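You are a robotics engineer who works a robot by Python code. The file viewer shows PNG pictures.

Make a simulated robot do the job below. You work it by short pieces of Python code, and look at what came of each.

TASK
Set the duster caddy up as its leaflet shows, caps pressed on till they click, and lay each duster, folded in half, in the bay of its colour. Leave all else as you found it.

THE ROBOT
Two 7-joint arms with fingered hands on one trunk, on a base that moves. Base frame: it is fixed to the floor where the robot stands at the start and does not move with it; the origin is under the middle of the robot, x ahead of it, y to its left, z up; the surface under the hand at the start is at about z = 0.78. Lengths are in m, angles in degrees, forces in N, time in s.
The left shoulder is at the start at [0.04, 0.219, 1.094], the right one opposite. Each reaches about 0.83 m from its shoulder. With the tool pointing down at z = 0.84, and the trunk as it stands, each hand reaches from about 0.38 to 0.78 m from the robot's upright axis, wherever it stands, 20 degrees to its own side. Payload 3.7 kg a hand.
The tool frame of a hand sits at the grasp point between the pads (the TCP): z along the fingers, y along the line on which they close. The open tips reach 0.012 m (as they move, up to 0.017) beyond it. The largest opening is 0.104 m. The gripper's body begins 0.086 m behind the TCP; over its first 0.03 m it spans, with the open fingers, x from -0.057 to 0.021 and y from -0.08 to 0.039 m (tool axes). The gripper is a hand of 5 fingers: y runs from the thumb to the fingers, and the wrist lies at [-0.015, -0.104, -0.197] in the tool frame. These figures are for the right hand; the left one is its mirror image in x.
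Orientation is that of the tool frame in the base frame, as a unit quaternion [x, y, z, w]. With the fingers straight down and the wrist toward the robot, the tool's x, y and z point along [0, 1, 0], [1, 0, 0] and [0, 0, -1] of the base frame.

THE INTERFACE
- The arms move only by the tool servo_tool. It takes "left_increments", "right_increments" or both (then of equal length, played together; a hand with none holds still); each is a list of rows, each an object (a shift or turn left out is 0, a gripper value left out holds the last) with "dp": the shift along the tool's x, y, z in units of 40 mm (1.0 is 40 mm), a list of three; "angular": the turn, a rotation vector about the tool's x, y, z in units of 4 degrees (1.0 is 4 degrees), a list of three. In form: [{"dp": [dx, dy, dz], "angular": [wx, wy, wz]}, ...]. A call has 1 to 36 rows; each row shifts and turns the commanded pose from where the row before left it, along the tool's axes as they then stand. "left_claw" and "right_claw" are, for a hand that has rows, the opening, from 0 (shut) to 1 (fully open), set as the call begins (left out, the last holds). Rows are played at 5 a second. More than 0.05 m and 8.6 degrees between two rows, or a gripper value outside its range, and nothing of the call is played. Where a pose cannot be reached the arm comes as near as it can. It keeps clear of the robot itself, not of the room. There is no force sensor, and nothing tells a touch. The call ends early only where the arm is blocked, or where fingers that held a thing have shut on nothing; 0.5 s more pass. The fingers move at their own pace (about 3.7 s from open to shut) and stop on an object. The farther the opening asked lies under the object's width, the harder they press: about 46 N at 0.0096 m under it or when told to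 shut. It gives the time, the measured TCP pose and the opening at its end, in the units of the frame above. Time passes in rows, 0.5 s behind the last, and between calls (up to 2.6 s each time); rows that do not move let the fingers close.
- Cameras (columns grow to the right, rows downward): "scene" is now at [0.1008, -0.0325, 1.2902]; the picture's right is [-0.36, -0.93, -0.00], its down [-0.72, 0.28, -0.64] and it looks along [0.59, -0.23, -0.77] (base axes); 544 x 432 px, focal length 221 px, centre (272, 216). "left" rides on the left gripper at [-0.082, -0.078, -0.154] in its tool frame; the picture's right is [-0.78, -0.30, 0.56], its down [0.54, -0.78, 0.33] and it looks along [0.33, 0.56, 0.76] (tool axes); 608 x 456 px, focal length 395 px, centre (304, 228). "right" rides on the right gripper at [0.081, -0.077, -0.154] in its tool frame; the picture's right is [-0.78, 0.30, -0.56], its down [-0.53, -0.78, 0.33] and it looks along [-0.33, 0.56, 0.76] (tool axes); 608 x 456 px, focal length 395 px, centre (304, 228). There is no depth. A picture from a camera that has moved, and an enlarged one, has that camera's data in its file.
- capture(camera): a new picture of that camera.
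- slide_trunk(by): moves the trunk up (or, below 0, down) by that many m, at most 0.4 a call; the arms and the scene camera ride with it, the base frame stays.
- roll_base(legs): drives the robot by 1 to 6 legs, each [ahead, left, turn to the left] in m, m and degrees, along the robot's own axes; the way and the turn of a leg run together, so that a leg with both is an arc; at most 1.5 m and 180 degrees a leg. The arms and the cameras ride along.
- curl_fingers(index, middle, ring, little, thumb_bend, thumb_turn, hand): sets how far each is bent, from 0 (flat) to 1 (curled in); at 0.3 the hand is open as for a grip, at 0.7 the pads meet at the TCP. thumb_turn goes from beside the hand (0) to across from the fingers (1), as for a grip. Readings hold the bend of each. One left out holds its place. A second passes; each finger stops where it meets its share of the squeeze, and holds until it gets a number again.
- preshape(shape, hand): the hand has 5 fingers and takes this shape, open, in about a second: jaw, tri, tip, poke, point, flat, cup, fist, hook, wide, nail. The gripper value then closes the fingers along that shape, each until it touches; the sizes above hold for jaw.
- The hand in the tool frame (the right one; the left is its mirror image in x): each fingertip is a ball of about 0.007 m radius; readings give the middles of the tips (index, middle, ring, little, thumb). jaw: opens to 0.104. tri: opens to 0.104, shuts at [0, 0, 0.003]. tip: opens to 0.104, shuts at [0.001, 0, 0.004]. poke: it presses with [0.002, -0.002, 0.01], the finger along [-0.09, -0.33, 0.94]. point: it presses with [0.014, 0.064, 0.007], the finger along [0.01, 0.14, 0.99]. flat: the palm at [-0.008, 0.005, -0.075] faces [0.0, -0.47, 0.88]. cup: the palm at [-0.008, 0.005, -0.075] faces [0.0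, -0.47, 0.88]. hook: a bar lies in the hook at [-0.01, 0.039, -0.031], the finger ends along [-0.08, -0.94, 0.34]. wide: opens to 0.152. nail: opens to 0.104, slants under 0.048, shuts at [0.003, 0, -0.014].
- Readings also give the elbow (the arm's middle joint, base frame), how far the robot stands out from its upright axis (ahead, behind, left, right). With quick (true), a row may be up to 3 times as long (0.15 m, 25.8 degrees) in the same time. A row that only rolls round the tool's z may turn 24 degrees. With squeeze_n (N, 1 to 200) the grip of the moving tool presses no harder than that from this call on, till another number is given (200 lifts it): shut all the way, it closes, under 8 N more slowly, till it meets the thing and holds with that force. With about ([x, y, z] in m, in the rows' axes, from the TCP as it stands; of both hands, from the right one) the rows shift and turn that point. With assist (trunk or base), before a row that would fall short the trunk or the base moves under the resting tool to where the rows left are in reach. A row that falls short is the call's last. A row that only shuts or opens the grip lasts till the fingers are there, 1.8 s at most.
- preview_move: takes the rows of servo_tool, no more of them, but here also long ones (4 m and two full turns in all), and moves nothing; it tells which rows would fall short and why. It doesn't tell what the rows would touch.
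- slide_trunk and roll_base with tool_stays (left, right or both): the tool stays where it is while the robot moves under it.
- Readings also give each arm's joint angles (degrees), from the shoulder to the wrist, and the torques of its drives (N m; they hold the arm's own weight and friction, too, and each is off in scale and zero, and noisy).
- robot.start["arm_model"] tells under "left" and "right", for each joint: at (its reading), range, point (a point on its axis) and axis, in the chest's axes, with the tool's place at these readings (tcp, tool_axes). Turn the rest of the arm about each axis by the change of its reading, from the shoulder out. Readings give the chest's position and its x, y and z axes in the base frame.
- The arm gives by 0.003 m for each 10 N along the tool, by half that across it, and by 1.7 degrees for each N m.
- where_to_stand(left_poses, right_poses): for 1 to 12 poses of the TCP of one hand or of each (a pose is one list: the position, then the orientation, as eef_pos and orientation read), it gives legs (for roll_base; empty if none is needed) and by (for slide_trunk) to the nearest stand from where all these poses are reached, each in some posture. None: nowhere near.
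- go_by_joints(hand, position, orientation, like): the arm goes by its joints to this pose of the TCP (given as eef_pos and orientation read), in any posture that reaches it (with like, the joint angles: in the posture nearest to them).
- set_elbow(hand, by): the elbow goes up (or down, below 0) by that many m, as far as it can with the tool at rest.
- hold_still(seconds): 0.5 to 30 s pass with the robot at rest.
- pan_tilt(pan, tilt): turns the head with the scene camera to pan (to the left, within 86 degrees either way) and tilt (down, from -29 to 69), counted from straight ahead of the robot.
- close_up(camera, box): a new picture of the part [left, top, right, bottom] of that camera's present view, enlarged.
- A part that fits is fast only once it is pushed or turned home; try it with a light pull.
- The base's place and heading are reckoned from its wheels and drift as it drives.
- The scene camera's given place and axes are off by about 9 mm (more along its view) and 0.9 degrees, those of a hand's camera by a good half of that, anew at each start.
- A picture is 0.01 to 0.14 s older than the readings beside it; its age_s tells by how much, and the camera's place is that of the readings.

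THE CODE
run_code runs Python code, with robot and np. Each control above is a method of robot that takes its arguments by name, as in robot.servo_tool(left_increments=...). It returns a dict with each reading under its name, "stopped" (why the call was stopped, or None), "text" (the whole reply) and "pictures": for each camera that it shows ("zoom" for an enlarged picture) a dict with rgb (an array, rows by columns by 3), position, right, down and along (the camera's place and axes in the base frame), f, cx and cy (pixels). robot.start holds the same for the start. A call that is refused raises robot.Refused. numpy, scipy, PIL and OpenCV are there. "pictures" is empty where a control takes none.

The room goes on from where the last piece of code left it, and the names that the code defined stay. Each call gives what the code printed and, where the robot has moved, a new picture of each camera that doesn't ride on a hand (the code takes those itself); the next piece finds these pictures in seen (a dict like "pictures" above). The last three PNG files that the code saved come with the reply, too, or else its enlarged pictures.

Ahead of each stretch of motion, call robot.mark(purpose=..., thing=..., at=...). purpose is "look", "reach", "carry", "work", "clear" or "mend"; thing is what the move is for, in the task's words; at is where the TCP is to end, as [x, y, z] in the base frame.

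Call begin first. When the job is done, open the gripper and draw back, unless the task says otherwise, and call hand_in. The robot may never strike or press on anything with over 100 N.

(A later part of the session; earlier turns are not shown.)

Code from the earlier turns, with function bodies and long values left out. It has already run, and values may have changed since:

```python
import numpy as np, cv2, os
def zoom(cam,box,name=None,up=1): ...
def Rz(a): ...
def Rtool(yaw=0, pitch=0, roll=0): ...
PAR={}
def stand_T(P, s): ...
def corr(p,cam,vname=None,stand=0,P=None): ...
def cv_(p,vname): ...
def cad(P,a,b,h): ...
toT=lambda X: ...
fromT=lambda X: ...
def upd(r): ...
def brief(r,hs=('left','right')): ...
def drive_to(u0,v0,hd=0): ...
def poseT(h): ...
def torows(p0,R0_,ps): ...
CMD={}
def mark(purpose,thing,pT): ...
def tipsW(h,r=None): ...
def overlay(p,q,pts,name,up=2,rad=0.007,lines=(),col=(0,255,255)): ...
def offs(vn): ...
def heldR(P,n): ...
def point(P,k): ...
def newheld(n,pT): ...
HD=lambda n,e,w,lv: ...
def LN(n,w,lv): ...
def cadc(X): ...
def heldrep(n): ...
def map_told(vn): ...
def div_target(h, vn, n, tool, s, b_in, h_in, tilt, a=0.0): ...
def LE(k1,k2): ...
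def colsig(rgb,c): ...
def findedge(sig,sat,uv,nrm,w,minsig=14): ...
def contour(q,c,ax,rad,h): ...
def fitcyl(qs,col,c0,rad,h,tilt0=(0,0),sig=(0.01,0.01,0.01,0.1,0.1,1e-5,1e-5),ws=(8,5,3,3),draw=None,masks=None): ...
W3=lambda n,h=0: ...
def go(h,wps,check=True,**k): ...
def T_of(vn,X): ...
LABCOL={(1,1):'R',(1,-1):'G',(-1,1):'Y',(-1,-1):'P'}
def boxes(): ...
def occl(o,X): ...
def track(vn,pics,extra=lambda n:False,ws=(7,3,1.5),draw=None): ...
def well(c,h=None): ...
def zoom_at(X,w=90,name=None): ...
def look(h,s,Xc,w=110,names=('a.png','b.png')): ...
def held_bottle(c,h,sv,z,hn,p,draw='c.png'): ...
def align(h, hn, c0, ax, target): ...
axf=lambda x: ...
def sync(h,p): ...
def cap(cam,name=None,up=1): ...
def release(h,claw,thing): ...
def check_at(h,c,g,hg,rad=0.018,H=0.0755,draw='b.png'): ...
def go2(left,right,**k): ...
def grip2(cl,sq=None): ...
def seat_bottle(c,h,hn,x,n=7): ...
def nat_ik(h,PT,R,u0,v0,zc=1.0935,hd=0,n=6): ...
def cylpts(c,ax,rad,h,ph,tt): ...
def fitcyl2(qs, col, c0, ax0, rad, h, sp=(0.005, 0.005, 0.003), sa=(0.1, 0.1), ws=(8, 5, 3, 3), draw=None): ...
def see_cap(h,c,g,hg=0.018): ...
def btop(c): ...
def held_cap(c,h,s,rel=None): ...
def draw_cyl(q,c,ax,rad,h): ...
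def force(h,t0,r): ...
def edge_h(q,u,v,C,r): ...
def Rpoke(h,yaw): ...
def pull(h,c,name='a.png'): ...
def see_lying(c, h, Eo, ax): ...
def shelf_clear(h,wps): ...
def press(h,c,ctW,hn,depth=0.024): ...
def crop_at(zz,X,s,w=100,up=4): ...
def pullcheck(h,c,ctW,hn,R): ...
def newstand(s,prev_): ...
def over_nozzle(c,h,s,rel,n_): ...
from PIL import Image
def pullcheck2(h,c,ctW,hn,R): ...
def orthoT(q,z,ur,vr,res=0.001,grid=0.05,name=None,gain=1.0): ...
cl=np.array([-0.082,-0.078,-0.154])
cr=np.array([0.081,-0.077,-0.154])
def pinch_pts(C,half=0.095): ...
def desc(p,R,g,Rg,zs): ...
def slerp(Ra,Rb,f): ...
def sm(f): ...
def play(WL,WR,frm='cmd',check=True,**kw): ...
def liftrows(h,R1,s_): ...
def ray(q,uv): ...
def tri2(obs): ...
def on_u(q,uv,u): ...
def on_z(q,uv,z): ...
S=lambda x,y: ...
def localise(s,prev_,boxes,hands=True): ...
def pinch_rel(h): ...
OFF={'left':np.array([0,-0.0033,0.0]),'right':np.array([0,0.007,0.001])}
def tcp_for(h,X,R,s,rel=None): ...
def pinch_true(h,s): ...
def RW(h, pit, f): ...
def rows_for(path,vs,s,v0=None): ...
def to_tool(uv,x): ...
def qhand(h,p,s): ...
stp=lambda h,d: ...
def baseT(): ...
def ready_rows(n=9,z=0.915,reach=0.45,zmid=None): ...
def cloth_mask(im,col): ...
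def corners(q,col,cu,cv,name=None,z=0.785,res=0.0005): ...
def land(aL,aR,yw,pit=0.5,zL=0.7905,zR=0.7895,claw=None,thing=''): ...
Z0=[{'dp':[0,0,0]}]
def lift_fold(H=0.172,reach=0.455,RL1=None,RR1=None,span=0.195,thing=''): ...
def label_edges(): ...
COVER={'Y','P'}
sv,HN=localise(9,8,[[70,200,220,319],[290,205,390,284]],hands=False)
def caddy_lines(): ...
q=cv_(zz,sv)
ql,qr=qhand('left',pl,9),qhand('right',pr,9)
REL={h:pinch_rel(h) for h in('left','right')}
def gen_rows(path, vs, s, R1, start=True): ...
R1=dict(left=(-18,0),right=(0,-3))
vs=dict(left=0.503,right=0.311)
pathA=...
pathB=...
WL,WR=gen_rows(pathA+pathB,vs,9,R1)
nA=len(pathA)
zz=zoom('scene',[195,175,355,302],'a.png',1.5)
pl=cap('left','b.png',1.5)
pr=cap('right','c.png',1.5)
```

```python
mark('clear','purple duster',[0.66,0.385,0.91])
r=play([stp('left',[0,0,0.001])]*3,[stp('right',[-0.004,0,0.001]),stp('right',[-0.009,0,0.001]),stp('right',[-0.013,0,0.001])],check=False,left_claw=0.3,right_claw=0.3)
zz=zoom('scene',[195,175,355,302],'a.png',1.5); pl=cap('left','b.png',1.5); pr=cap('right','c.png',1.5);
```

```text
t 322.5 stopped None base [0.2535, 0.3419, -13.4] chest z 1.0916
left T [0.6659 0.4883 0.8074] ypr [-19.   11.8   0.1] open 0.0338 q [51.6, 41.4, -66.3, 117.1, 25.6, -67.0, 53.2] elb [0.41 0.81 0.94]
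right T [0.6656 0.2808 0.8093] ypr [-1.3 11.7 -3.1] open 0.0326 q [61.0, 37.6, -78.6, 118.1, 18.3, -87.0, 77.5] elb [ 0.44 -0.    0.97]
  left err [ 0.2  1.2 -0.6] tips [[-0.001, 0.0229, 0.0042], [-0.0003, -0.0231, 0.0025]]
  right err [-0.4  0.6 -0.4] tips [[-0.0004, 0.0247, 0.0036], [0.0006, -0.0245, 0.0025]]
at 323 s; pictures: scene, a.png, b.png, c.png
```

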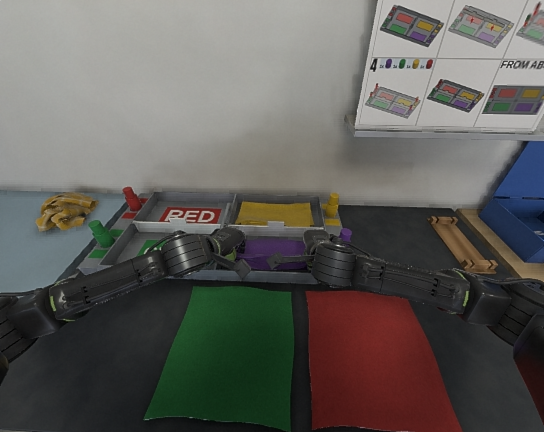

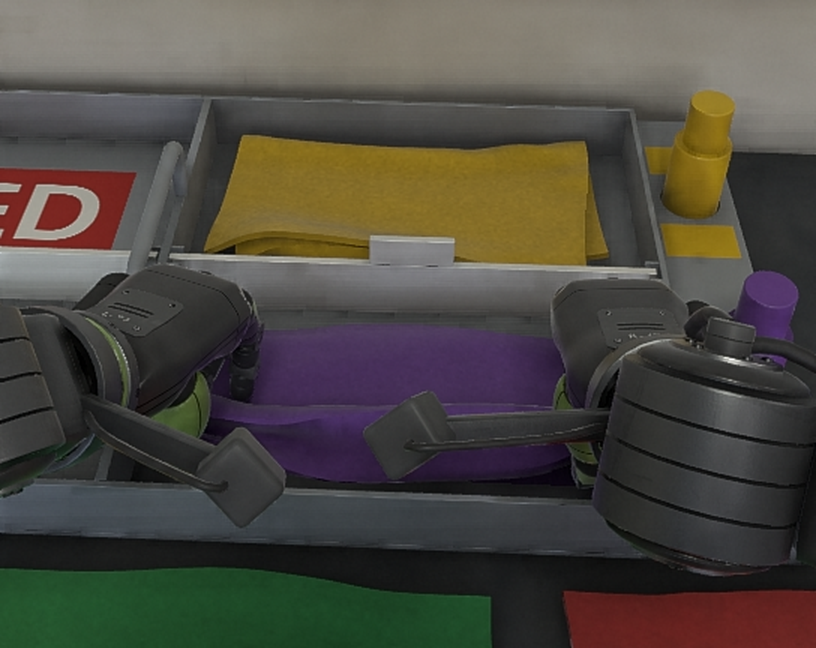

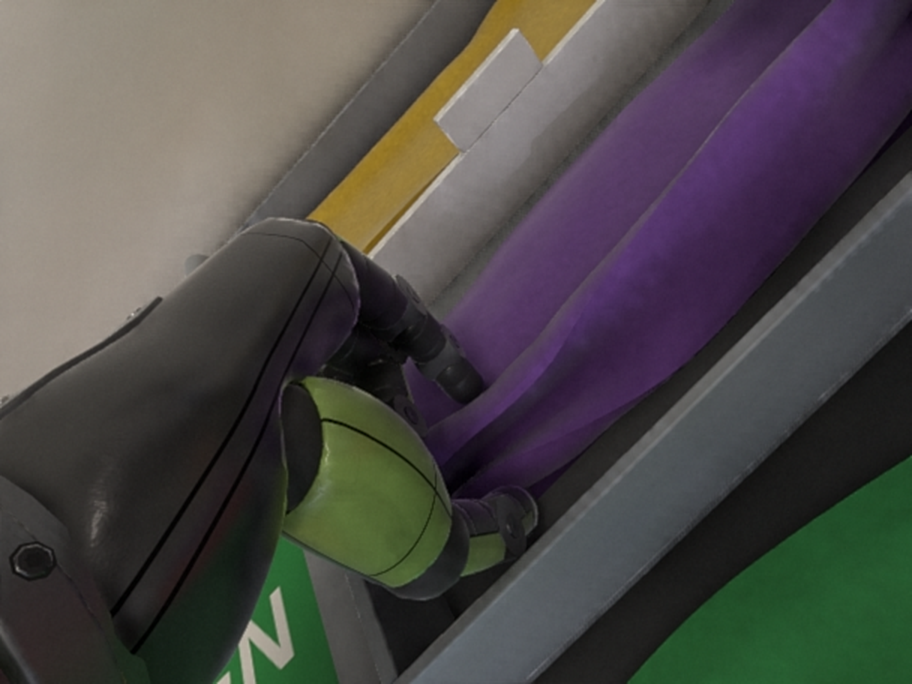

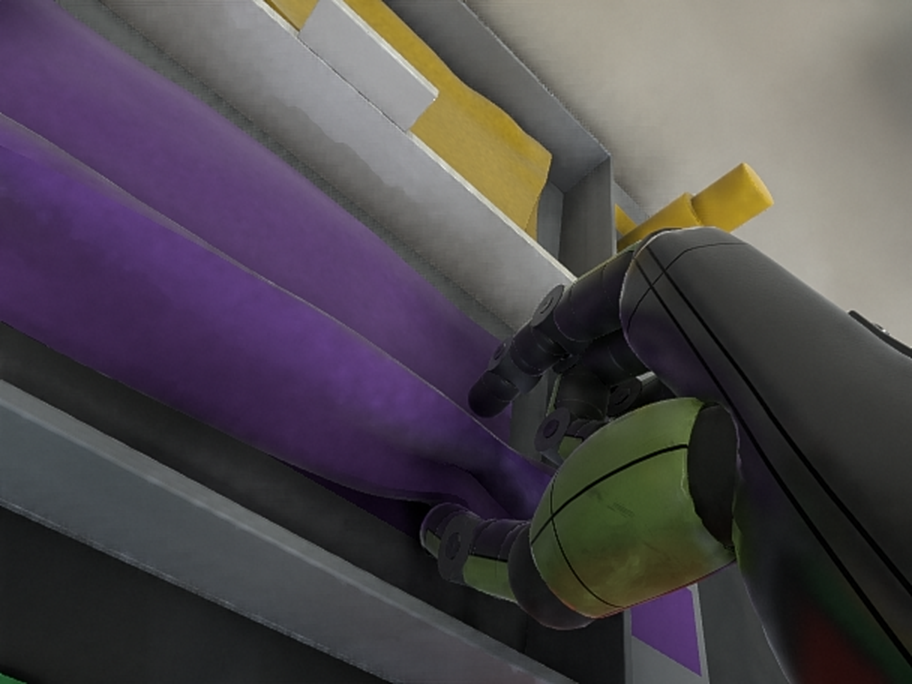

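```python
upd_=[(0,0.008),(0,0.024),(0,0.046),(-0.002,0.070),(-0.006,0.092),(-0.010,0.106),(-0.012,0.112)]
WL=[stp('left',[a,0,b]) for a,b in upd_]; WR=[stp('right',[a,0,b]) for a,b in upd_]
WL=[(p,slerp(R,Rtool(-8,4,-6),sm((i-2)/4))) for i,(p,R) in enumerate(WL)]; WR=[(p,slerp(R,Rtool(0,4,5),sm((i-2)/4))) for i,(p,R) in enumerate(WR)]
r=play(WL,WR)
zz=zoom('scene',[195,185,355,312],'a.png',1.5); pl=cap('left','b.png',1.5); pr=cap('right','c.png',1.5);
```

```text
every row is in reach
t 324.4 stopped stopped in row 7 (left hand): the held thing left the tool; the commanded pose is now the measured one base [0.2535, 0.3419, -13.4] chest z 1.0905
left T [0.654  0.4881 0.9184] ypr [-8.4  4.1 -6. ] open 0.0324 q [65.6, 37.7, -57.9, 119.5, 45.9, -88.8, 60.6] elb [0.45 0.8  0.99]
right T [0.6555 0.2805 0.9199] ypr [-0.   4.2  4.3] open 0.0329 q [71.4, 40.3, -64.5, 120.9, 45.2, -92.2, 70.8] elb [ 0.45 -0.02  1.02]
  left err [ 0.2  1.  -1.6] tips [[0.0009, 0.0219, 0.0035], [-0.0002, -0.0227, 0.0019]]
  right err [ 1.5  0.3 -1.8] tips [[-0.0003, 0.0231, 0.004], [0.0006, -0.0245, 0.0025]]
at 324 s; pictures: scene, a.png, b.png, c.png
```

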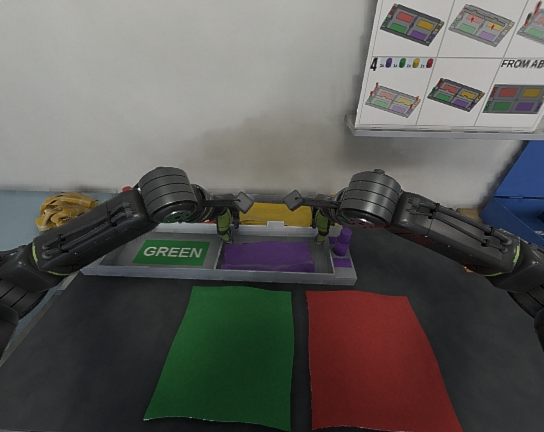

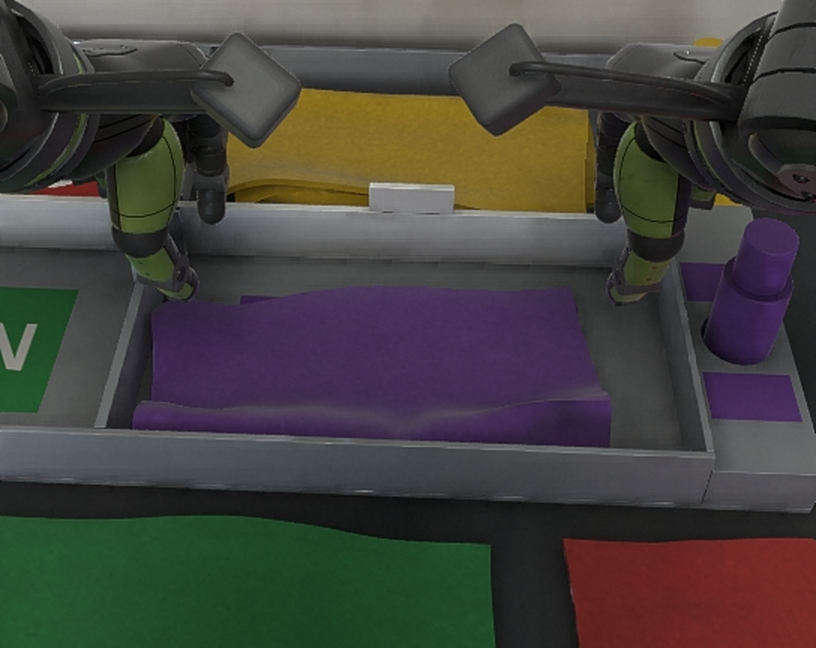

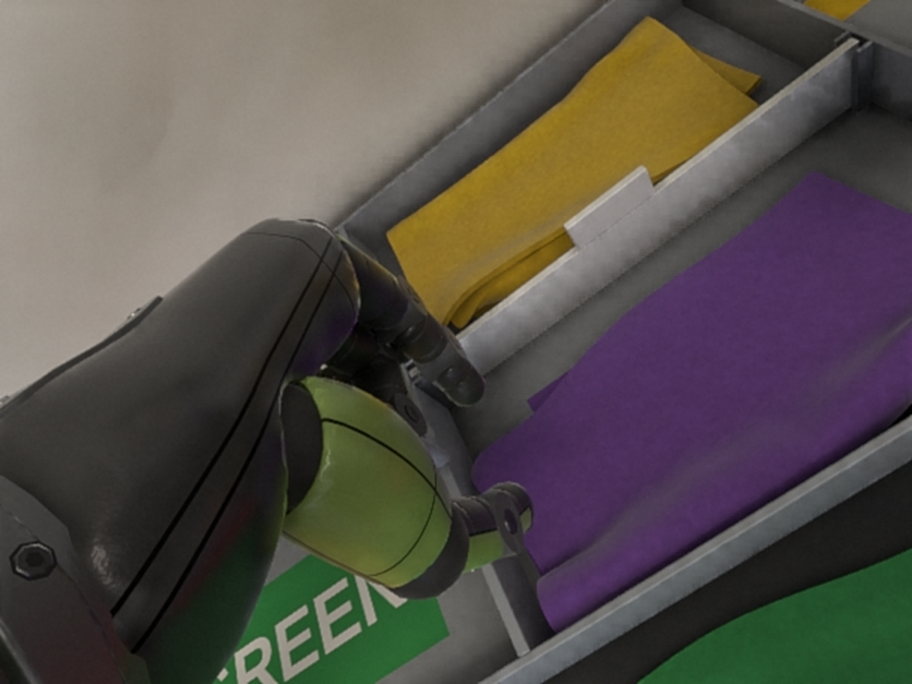

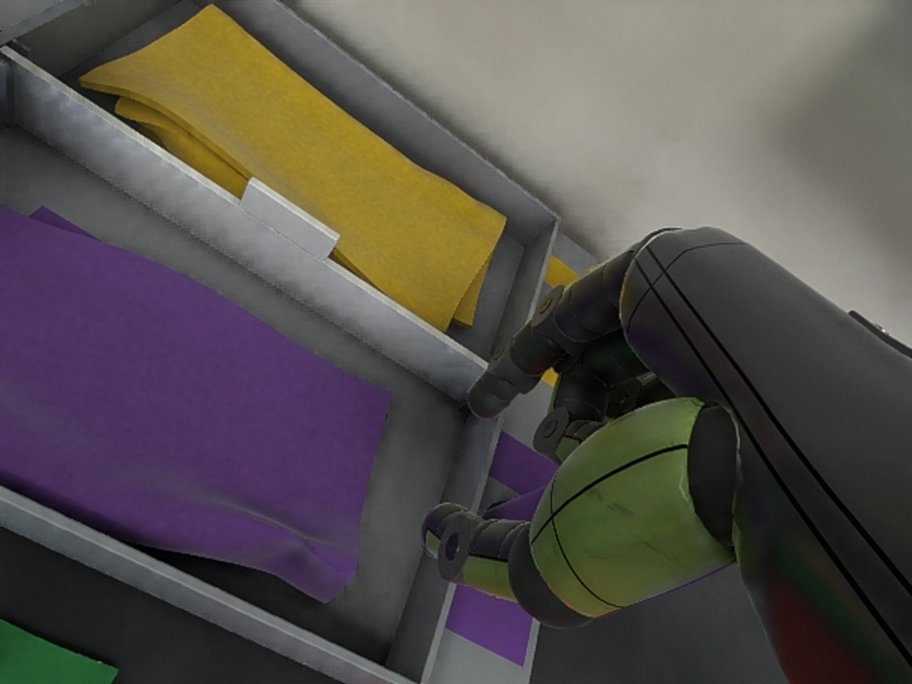

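```python
for h in('left','right'): CMD[h]=poseT(h)
q=cv_(zz,sv); ql,qr=qhand('left',pl,9),qhand('right',pr,9)
ims=[orthoT(x,0.792,(0.61,0.80),(0.24,0.58),0.0004,gain=1.6) for x in(q,ql,qr)]
Image.fromarray(np.vstack(ims[1:])).save('a.png')
print('far R',tri2([(q,S(574,290)),(qr,S(390,393)),(ql,S(816,172))]))
print('far L',tri2([(q,S(152,315)),(ql,S(474,470))]))
print('ridge L',tri2([(q,S(137,404)),(ql,S(540,580))]))
def brighten(p,name,g=1.7,up=1.5):
    im=np.clip((p['rgb']/255.)**0.9*255*g,0,255).astype(np.uint8); Image.fromarray(cv2.resize(im,None,fx=up,fy=up,interpolation=cv2.INTER_CUBIC)).save(name)
brighten(zoom('left',[290,260,500,440]),'b.png'); brighten(zoom('right',[110,240,330,420]),'c.png')
```

```text
far R (array([0.7594, 0.3091, 0.7895]), [0.6, 0.4, 0.2])
far L (array([0.7333, 0.5579, 0.7839]), [1.1, 1.1])
ridge L (array([0.6527, 0.5452, 0.8068]), [2.3, 2.3])
at 324 s; pictures: a.png, b.png, c.png
```

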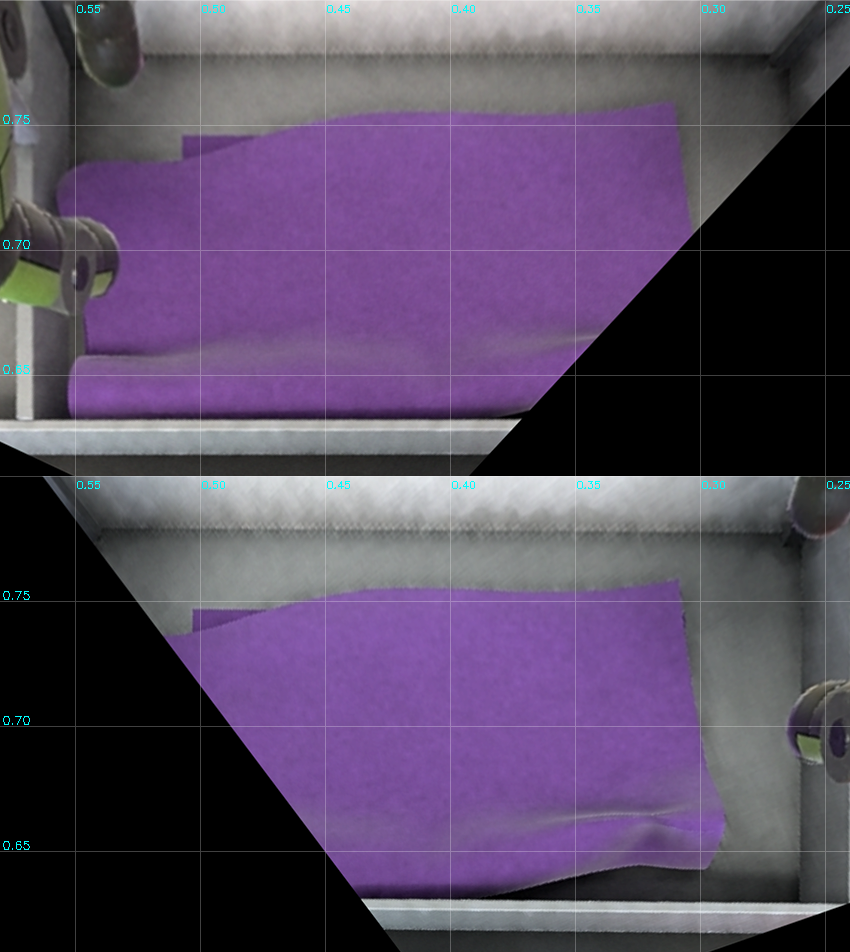

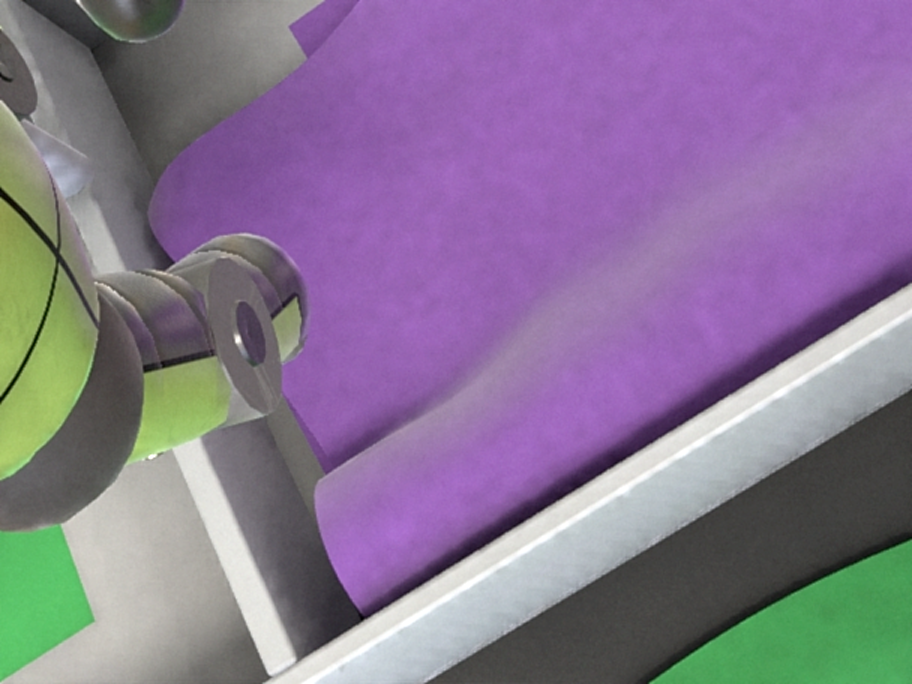

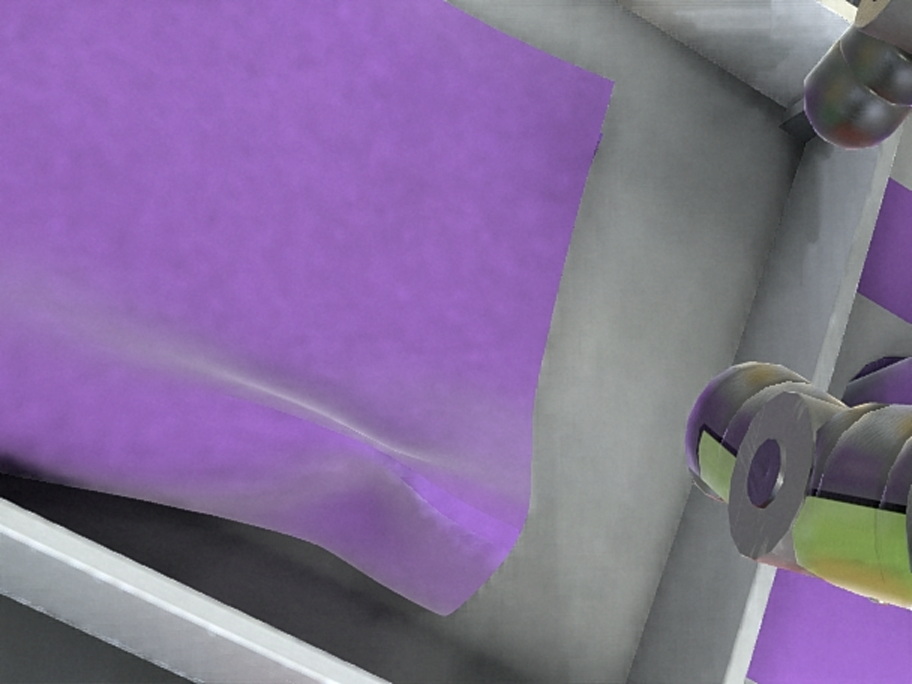

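```python
ya=-np.degrees(PAR['s9_a'])
relI=np.array([-0.0005,0.0415,0.004]); Rf=Rtool(ya-3,-13,-14)
X0=np.array([0.819,0.306,0.792])
pR,RR=CMD['right']; x0=toT(stand_T(PAR,9)[0]@fromT(pR+RR@relI+OFF['right'])+stand_T(PAR,9)[1]); print(x0)
pts=[(0.710,0.917,0.08),(0.735,0.914,0.25),(0.763,0.908,0.45),(0.790,0.897,0.66),(0.809,0.880,0.85),(0.818,0.860,0.96),(0.819,0.840,1),(0.819,0.823,1),(0.819,0.812,1)]
WR=[]
for u,z,f in pts:
    R=slerp(RR,Rf,f); WR.append((tcp_for('right',[u,x0[1]+(X0[1]-x0[1])*f,z],R,9,relI),R))
WL=ready_rows(n=9)[0]
print([np.linalg.norm(l[0]+l[1]@cl-r_[0]-r_[1]@cr).round(3) for l,r_ in zip(WL,WR)])
print([np.linalg.norm(l[0]+l[1]@np.array([-0.02,0.03,-0.08])-r_[0]-r_[1]@cr).round(3) for l,r_ in zip(WL,WR)])
for p,R in WR:
    th=p+R@np.array([0,-0.0435,0.003]); print(toT(stand_T(PAR,9)[0]@fromT(th+OFF['right'])+stand_T(PAR,9)[1]).round(3),end=' ')
print(robot.preview_move(left_increments=torows(*CMD['left'],WL),right_increments=torows(*CMD['right'],WR))['text'])
```

```text
[0.71225361 0.30957317 0.92001514]
[np.float64(0.084), np.float64(0.09), np.float64(0.113), np.float64(0.145), np.float64(0.176), np.float64(0.197), np.float64(0.209), np.float64(0.218), np.float64(0.225)]
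[np.float64(0.174), np.float64(0.149), np.float64(0.126), np.float64(0.113), np.float64(0.11), np.float64(0.113), np.float64(0.116), np.float64(0.121), np.float64(0.125)]
[0.625 0.308 0.914] [0.65  0.308 0.915] [0.678 0.308 0.914] [0.706 0.309 0.909] [0.726 0.31  0.896] [0.735 0.311 0.879] [0.737 0.311 0.86 ] [0.737 0.311 0.843] [0.737 0.311 0.832] every row is in reach
left fingertips at the last pose, as now bent (base frame): [[0.736, 0.329, 0.911], [0.715, 0.352, 0.962], [0.717, 0.37, 0.967], [0.718, 0.383, 0.971], [0.692, 0.34, 0.913]]
right fingertips at the last pose, as now bent (base frame): [[0.829, 0.084, 0.815], [0.816, 0.092, 0.871], [0.811, 0.08, 0.884], [0.81, 0.071, 0.893], [0.785, 0.099, 0.827]]
at 324 s; pictures: scene
```

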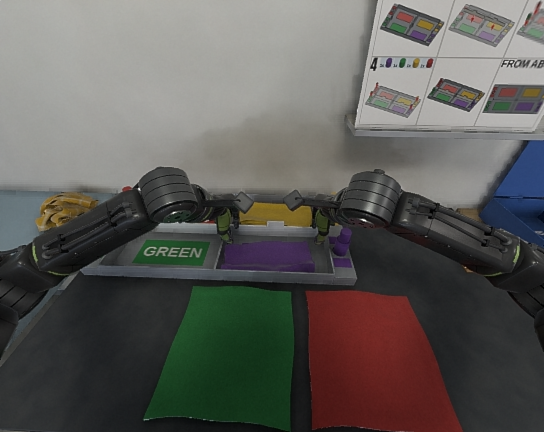

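```python
mark('reach','yellow duster',WR[-1][0])
r=play(WL,WR,left_claw=0.68,right_claw=0.68)
def tip_true(h,s,k): Rs,ts=stand_T(PAR,s); return toT(Rs@(tipsW(h)[k]+fromT(OFF[h]))+ts)
print([tip_true('right',9,k).round(4) for k in range(5)])
zz=zoom('scene',[225,175,365,286],'a.png',1.5); pl=cap('left','b.png',1.5); pr=cap('right','c.png',1.5);
```

```text
every row is in reach
t 326.6 stopped None base [0.2535, 0.3419, -13.4] chest z 1.0899
left T [0.6159 0.4936 0.9145] ypr [ 0.1 -0.2 -9.9] open 0.068 q [63.5, 38.6, -55.7, 126.1, 47.7, -96.6, 72.7] elb [0.44 0.8  0.99]
right T [0.7649 0.2793 0.8238] ypr [ -4.4 -12.9 -14. ] open 0.0695 q [76.1, 17.1, -75.9, 70.4, 47.2, -89.8, 48.4] elb [0.51 0.1  1.02]
  left err [-0.   0.5 -0.5] tips [[-0.0005, 0.0421, 0.0043], [-0.0003, -0.043, 0.0039]]
  right err [-0.1  0.3 -0.2] tips [[0.0, 0.0427, 0.0034], [0.0002, -0.0445, 0.0029]]
[array([0.8202, 0.3067, 0.812 ]), array([0.7865, 0.3123, 0.8718]), array([0.785 , 0.2986, 0.885 ]), array([0.7858, 0.2896, 0.893 ]), array([0.7355, 0.3117, 0.832 ])]
at 327 s; pictures: scene, a.png, b.png, c.png
```

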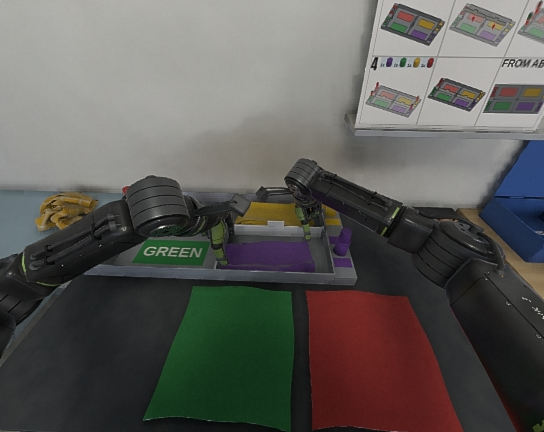

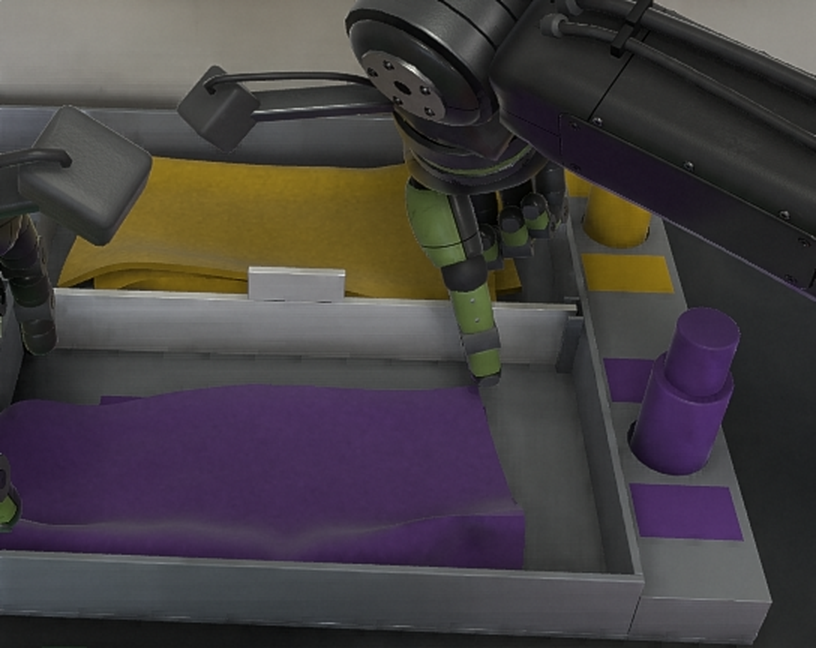

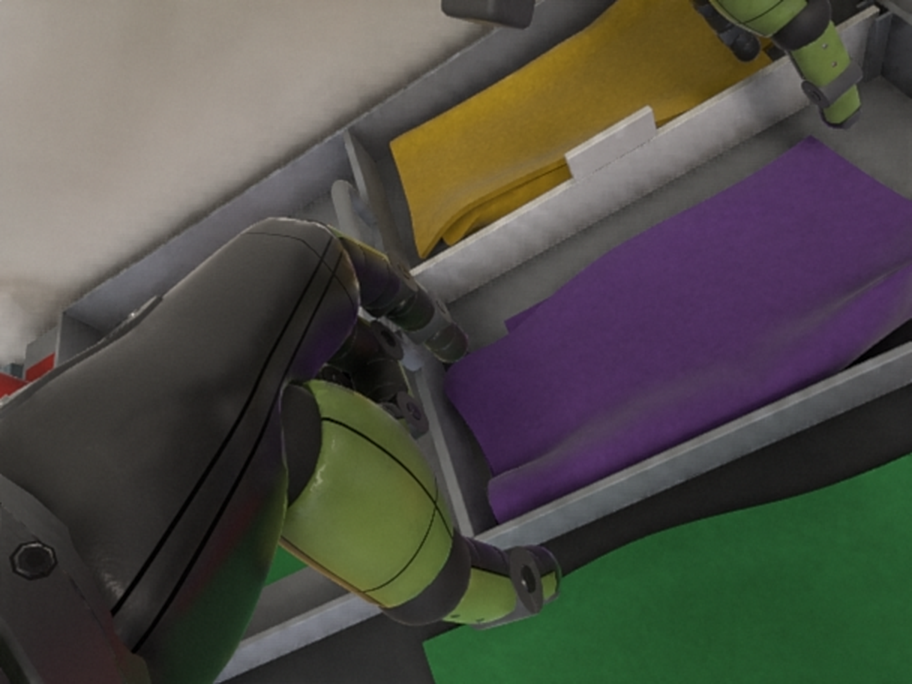

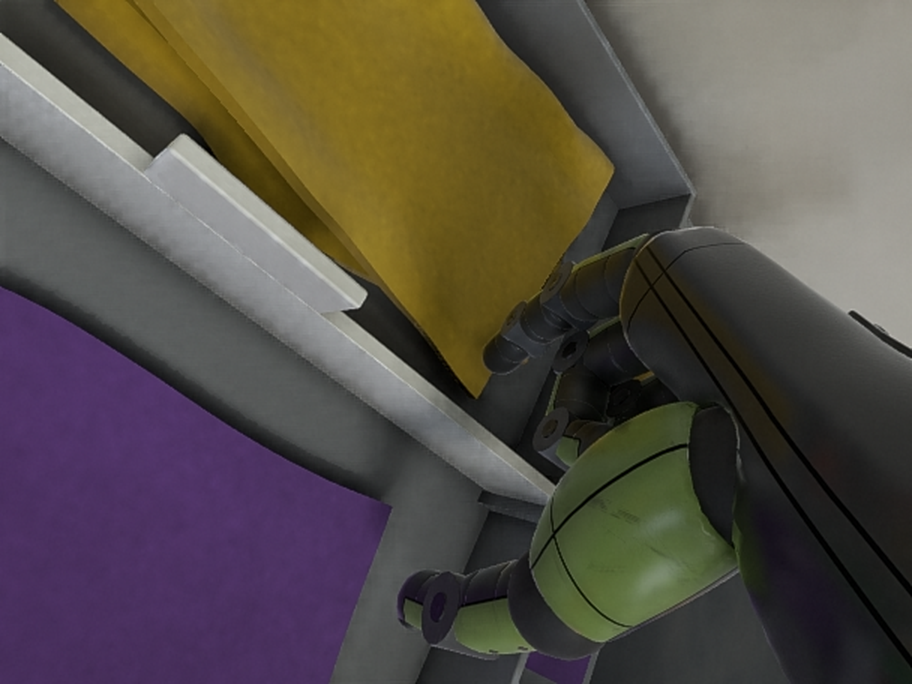

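```python
qr=qhand('right',pr,9); cnr=on_z(qr,S(477,398),0.787); print(cnr)
p,R=poseT('right'); qr0=corr(pr,'right',None,0)
def to_tool2(uv,x):
    o,d=ray(qr0,(uv[0]/1.5,uv[1]/1.5)); o=R.T@(toT(o)-p); d=R.T@toT(d); X=o+d*(x-o[0])/d[0]; return X.round(4),(p+R@X).round(4)
print('mid DIP',to_tool2((551,430),0.0),'mid PIP',to_tool2((570,352),0.0))
ti=tip_true('right',9,0); tgt=np.r_[cnr[:2]+[0.009,0.011],0.790]; d0=tgt-ti; print(d0)
assert np.linalg.norm(d0[:2])<0.008
Rs=Rz(ya); sl=np.array([0.016,-0.012,0])
offs_=[d0*[1,1,0.5],d0*[1,1,0.85],d0,d0,d0+sl*0.2,d0+sl*0.5,d0+sl*0.8,d0+sl]
WR=[(CMD['right'][0]+Rs@o,CMD['right'][1]) for o in offs_]
mark('work','yellow duster',WR[-1][0])
r=upd(robot.servo_tool(right_increments=torows(*CMD['right'],WR))); brief(r,['right']); CMD['right']=WR[-1]
print(((poseT('right')[0]-CMD['right'][0])*1000).round(1),tip_true('right',9,0).round(4))
zz=zoom('scene',[225,175,365,286],'a.png',1.5); pl=cap('left','b.png',1.5); pr=cap('right','c.png',1.5);
```

```text
[0.8125 0.2894 0.787 ]
mid DIP (array([ 0.    ,  0.0005, -0.0355]), array([0.7747, 0.2877, 0.8571])) mid PIP (array([ 0.    ,  0.0279, -0.0356]), array([0.8013, 0.2857, 0.8511]))
[ 0.0003124  -0.00676393 -0.02187859]
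t 328.7 stopped None base [0.2535, 0.3419, -13.4] chest z 1.0897
right T [0.7796 0.2626 0.8049] ypr [ -4.1 -12.6 -13.9] open 0.0706 q [74.5, 17.5, -75.8, 66.0, 46.2, -85.3, 45.2] elb [0.51 0.1  1.01]
[-1.3  2.6  2.8] [0.8321 0.2906 0.7921]
at 329 s; pictures: scene, a.png, b.png, c.png
```

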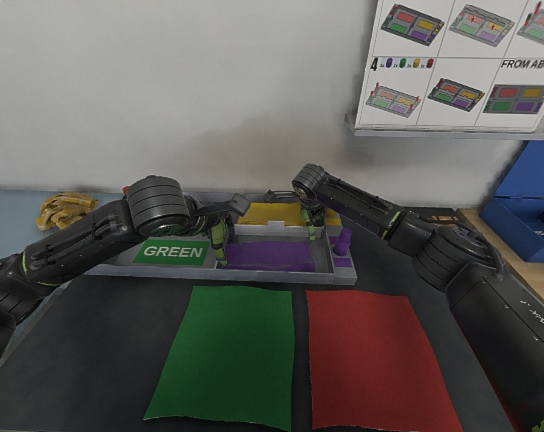

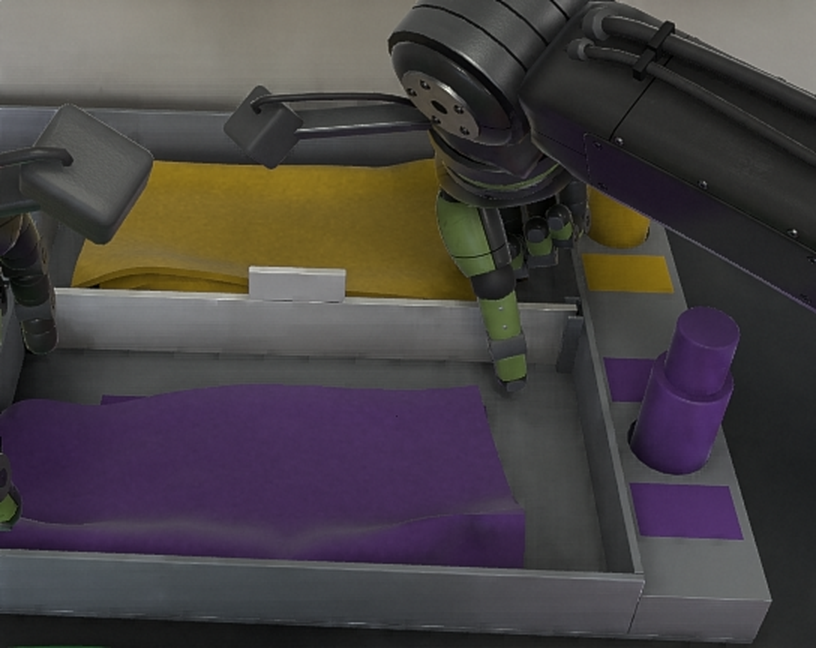

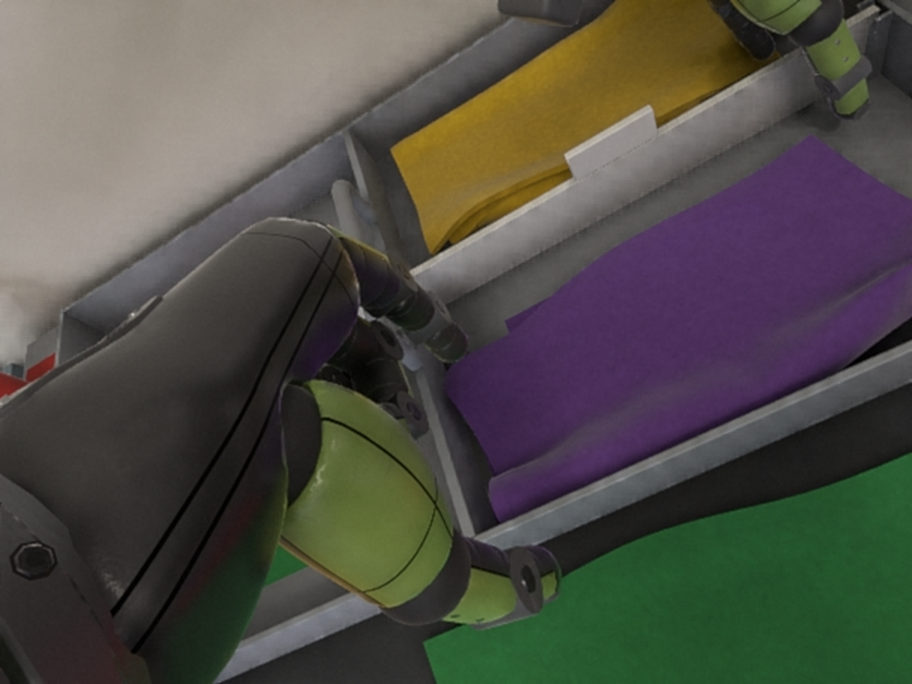

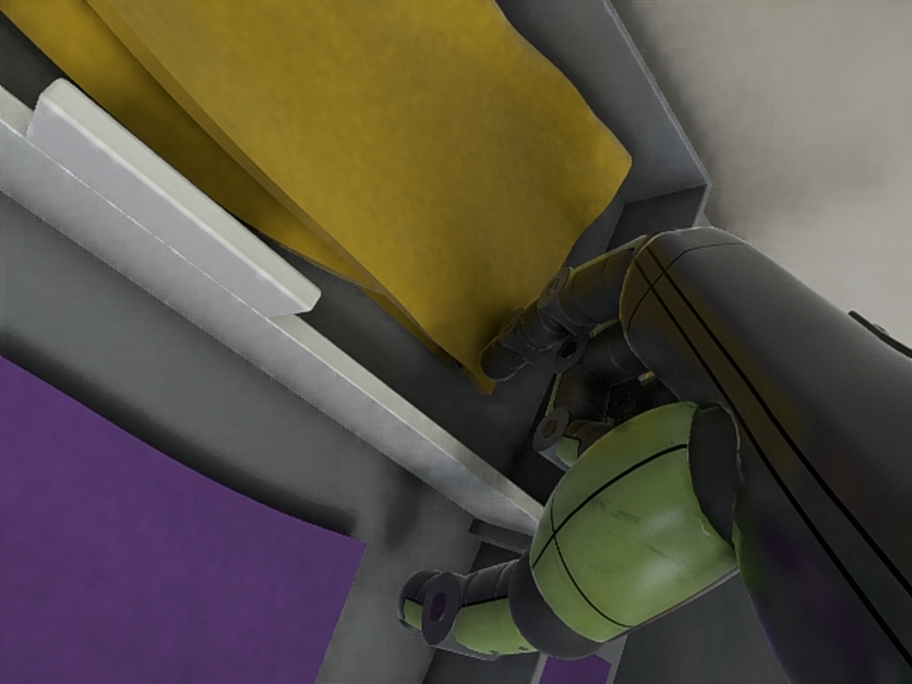

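```python
mark('clear','yellow duster',[0.62,0.29,0.915])
p,R=CMD['right']
WR=[(p+np.array(o),R) for o in([0,0.002,0.008],[0,0.003,0.026],[-0.003,0.005,0.05],[-0.010,0.008,0.072],[-0.02,0.011,0.086])]
r=upd(robot.servo_tool(right_increments=torows(*CMD['right'],WR))); brief(r,['right']); CMD['right']=WR[-1]
zz=zoom('scene',[225,190,335,277],'b.png',1.5); pl=cap('left'); pr=cap('right','c.png',1.5)
q=cv_(zz,sv); ql,qr=qhand('left',pl,9),qhand('right',pr,9)
ims=[orthoT(x,0.792,(0.78,0.97),(0.24,0.58),0.0004,gain=1.3) for x in(q,qr)]
Image.fromarray(np.vstack(ims)).save('a.png')
```

```text
t 330.2 stopped None base [0.2535, 0.3419, -13.4] chest z 1.0899
right T [0.7599 0.271  0.8879] ypr [ -4.2 -12.8 -14. ] open 0.07 q [81.4, 19.0, -73.0, 73.8, 50.8, -96.2, 46.7] elb [0.51 0.09 1.05]
at 330 s; pictures: scene, b.png, c.png, a.png
```

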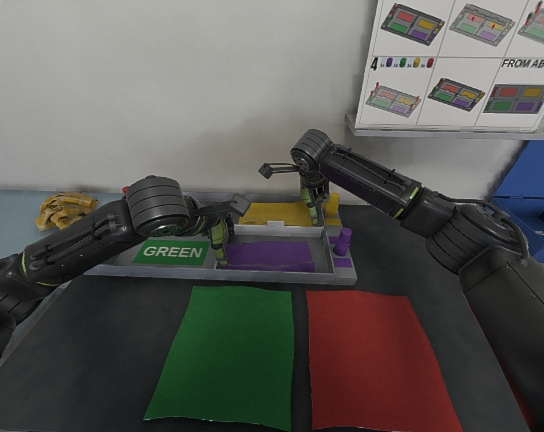

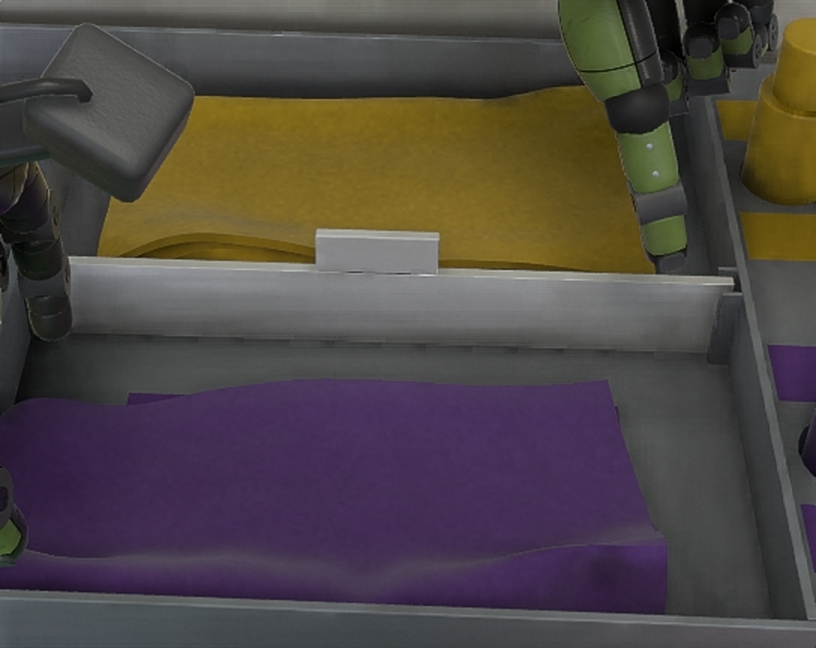

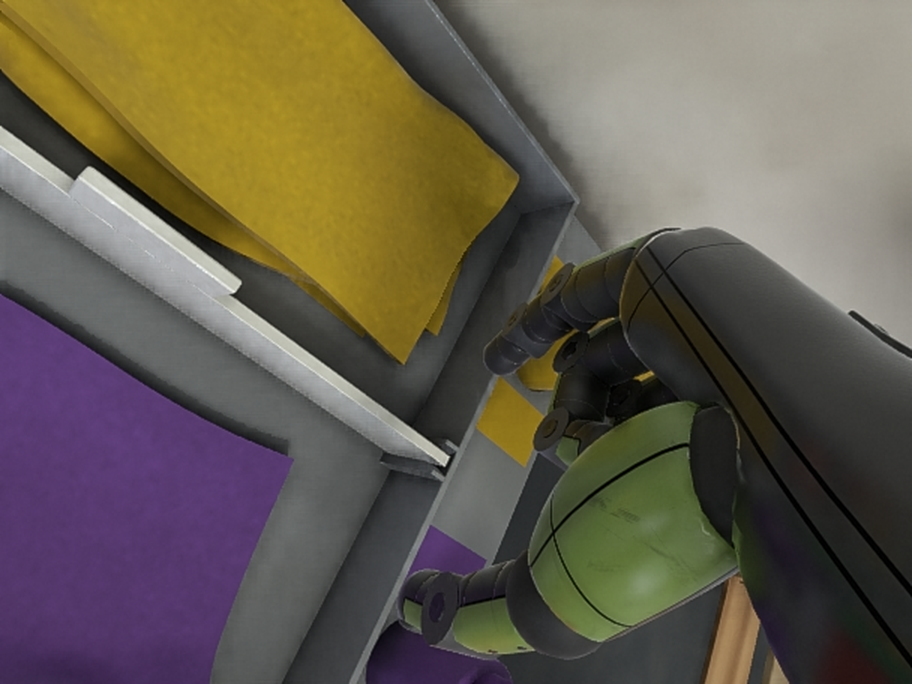

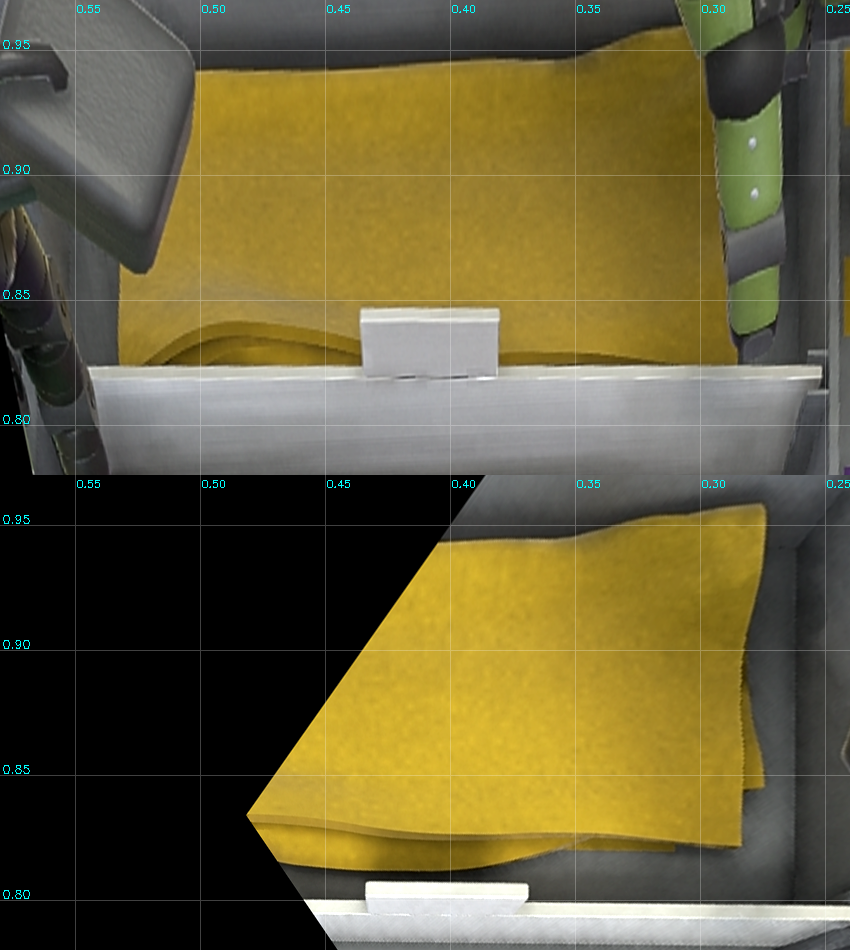

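```python
WL,WR=ready_rows(n=7)
WR=[(np.r_[p[:2],CMD['right'][0][2]+(0.915-CMD['right'][0][2])*sm((i+1)/3)],R) for i,(p,R) in enumerate(WR)]
print([np.linalg.norm(l[0]+l[1]@cl-r_[0]-r_[1]@cr).round(3) for l,r_ in zip(WL,WR)])
r=play(WL,WR)
mark('reach','red duster',[0.46,0.19,0.915])
r=drive_to(0.008,0.19)
for h in('left','right'): CMD[h]=poseT(h)
zz=zoom('scene',[195,232,335,343]); q=corr(zz,'scene',None,0); b=baseT()
CR=corners(q,'R',0.46,b[1],'a.png'); print(np.array(CR))
```

```text
[np.float64(0.181), np.float64(0.156), np.float64(0.129), np.float64(0.107), np.float64(0.093), np.float64(0.09), np.float64(0.093)]
every row is in reach
t 332.1 stopped None base [0.2535, 0.3419, -13.4] chest z 1.0902
left T [0.6161 0.4932 0.9146] ypr [-0.1 -0.2 -9.8] open 0.068 q [63.5, 38.6, -55.7, 125.9, 47.6, -96.5, 72.5] elb [0.44 0.8  0.98]
right T [0.6158 0.2928 0.915 ] ypr [ 0.1 -0.1  9.9] open 0.07 q [68.1, 41.8, -61.0, 126.5, 50.1, -92.9, 75.8] elb [ 0.44 -0.02  1.01]
  left err [ 0.2  0.1 -0.4] tips [[-0.0005, 0.0421, 0.0043], [-0.0003, -0.043, 0.0039]]
  right err [-0.7 -0.3  0. ] tips [[0.0, 0.0419, 0.0031], [0.0002, -0.0445, 0.0029]]
t 334.4 stopped None base [0.0593, 0.1833, -13.5] chest z 1.0901
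left T [0.4599 0.2931 0.9149] ypr [-0.2 -0.1 -9.8] open 0.068 q [63.5, 38.6, -55.7, 126.0, 47.6, -96.5, 72.6] elb [0.29 0.6  0.98]
right T [0.4588 0.0923 0.9152] ypr [-0.1  0.1 10. ] open 0.07 q [67.9, 42.0, -61.0, 126.7, 50.0, -92.7, 75.8] elb [ 0.28 -0.22  1.01]
base T [0.015 0.192 0.   ]
[[0.589  0.3081]
 [0.3335 0.3226]
 [0.324  0.0711]
 [0.5775 0.0591]]
at 334 s; pictures: scene, a.png
```

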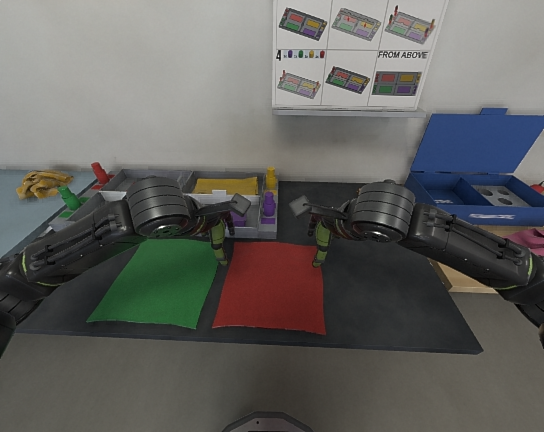

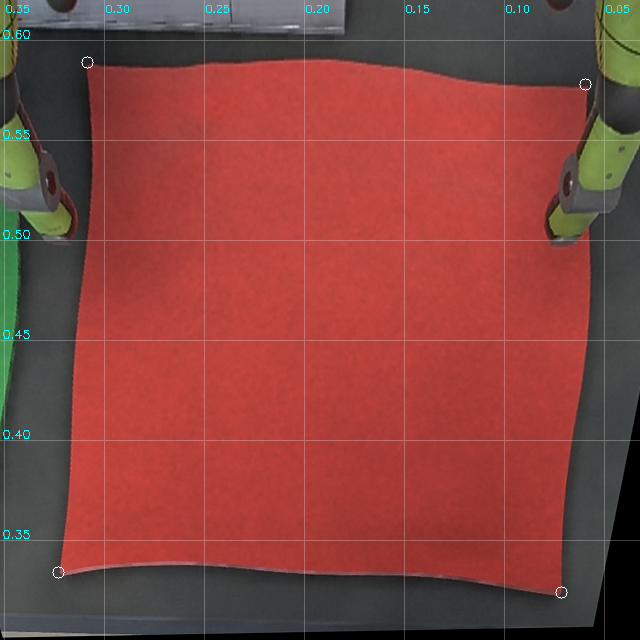

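```python
r=land((0.463,0.2865),(0.4545,0.0925),-2.4,thing='red duster')
def pinch_close(thing):
    mark('work',thing,(CMD['left'][0]+CMD['right'][0])/2)
    r=upd(robot.servo_tool(left_increments=Z0*9,right_increments=Z0*9,left_claw=0.0,right_claw=0.0,squeeze_n=20)); brief(r)
    for h in('left','right'): print(h,((poseT(h)[0]-CMD[h][0])*1000).round(1),np.array(r[h+'_fingertips'])[[0,4]].tolist(),pinch_true(h,0).round(4))
    zz=zoom('scene',[195,232,335,343]); pl=cap('left','b.png',1.2); pr=cap('right','c.png',1.2)
    q=corr(zz,'scene',None,0); ql,qr=qhand('left',pl,0),qhand('right',pr,0); b=baseT()
    ims=[orthoT(x,0.785,(0.31,0.61),(b[1]-0.16,b[1]+0.16),0.0005,gain=1.3) for x in(q,qr)]
    Image.fromarray(np.hstack(ims)).save('a.png'); return r
r=pinch_close('red duster')
```

```text
every row is in reach
t 336.5 stopped None base [0.0592, 0.1833, -13.5] chest z 1.0909
left T [0.4629 0.2907 0.7924] ypr [ -2.1   0.4 -10.1] open 0.068 q [48.1, 40.8, -63.3, 121.4, 30.6, -79.5, 70.7] elb [0.24 0.61 0.93]
right T [0.4552 0.0854 0.7916] ypr [-2.3  0.7 10. ] open 0.0698 q [52.7, 44.7, -70.2, 124.3, 29.8, -79.7, 79.8] elb [ 0.25 -0.23  0.95]
  left err [-0.1  0.2  1.9] tips [[-0.0005, 0.0421, 0.0043], [-0.0003, -0.043, 0.0039]]
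  right err [0.7 0.5 2.1] tips [[0.0, 0.0419, 0.0031], [0.0002, -0.0445, 0.0029]]
left [0.7886 0.7883]
right [0.789  0.7883]
t 340.4 stopped None base [0.0592, 0.1833, -13.5] chest z 1.0908
left T [0.4641 0.2905 0.7937] ypr [ -2.    0.7 -10.3] open 0.0038 q [48.1, 40.8, -63.2, 121.4, 30.4, -79.4, 70.8] elb [0.24 0.61 0.93]
right T [0.4558 0.0859 0.7933] ypr [-2.3  0.8 10.2] open 0.0 q [52.7, 44.7, -70.0, 124.4, 29.8, -79.7, 79.9] elb [ 0.25 -0.23  0.95]
left [ 1.1 -0.   3.2] [[-0.0021, 0.0019, 0.0032], [-0.0008, -0.0154, 0.0029]] [0.4573 0.2854 0.7909]
right [1.3 1.1 3.8] [[0.0034, -0.0028, 0.003], [0.0018, -0.0161, 0.0029]] [0.4465 0.0964 0.7917]
at 341 s; pictures: scene, b.png, c.png, a.png
```

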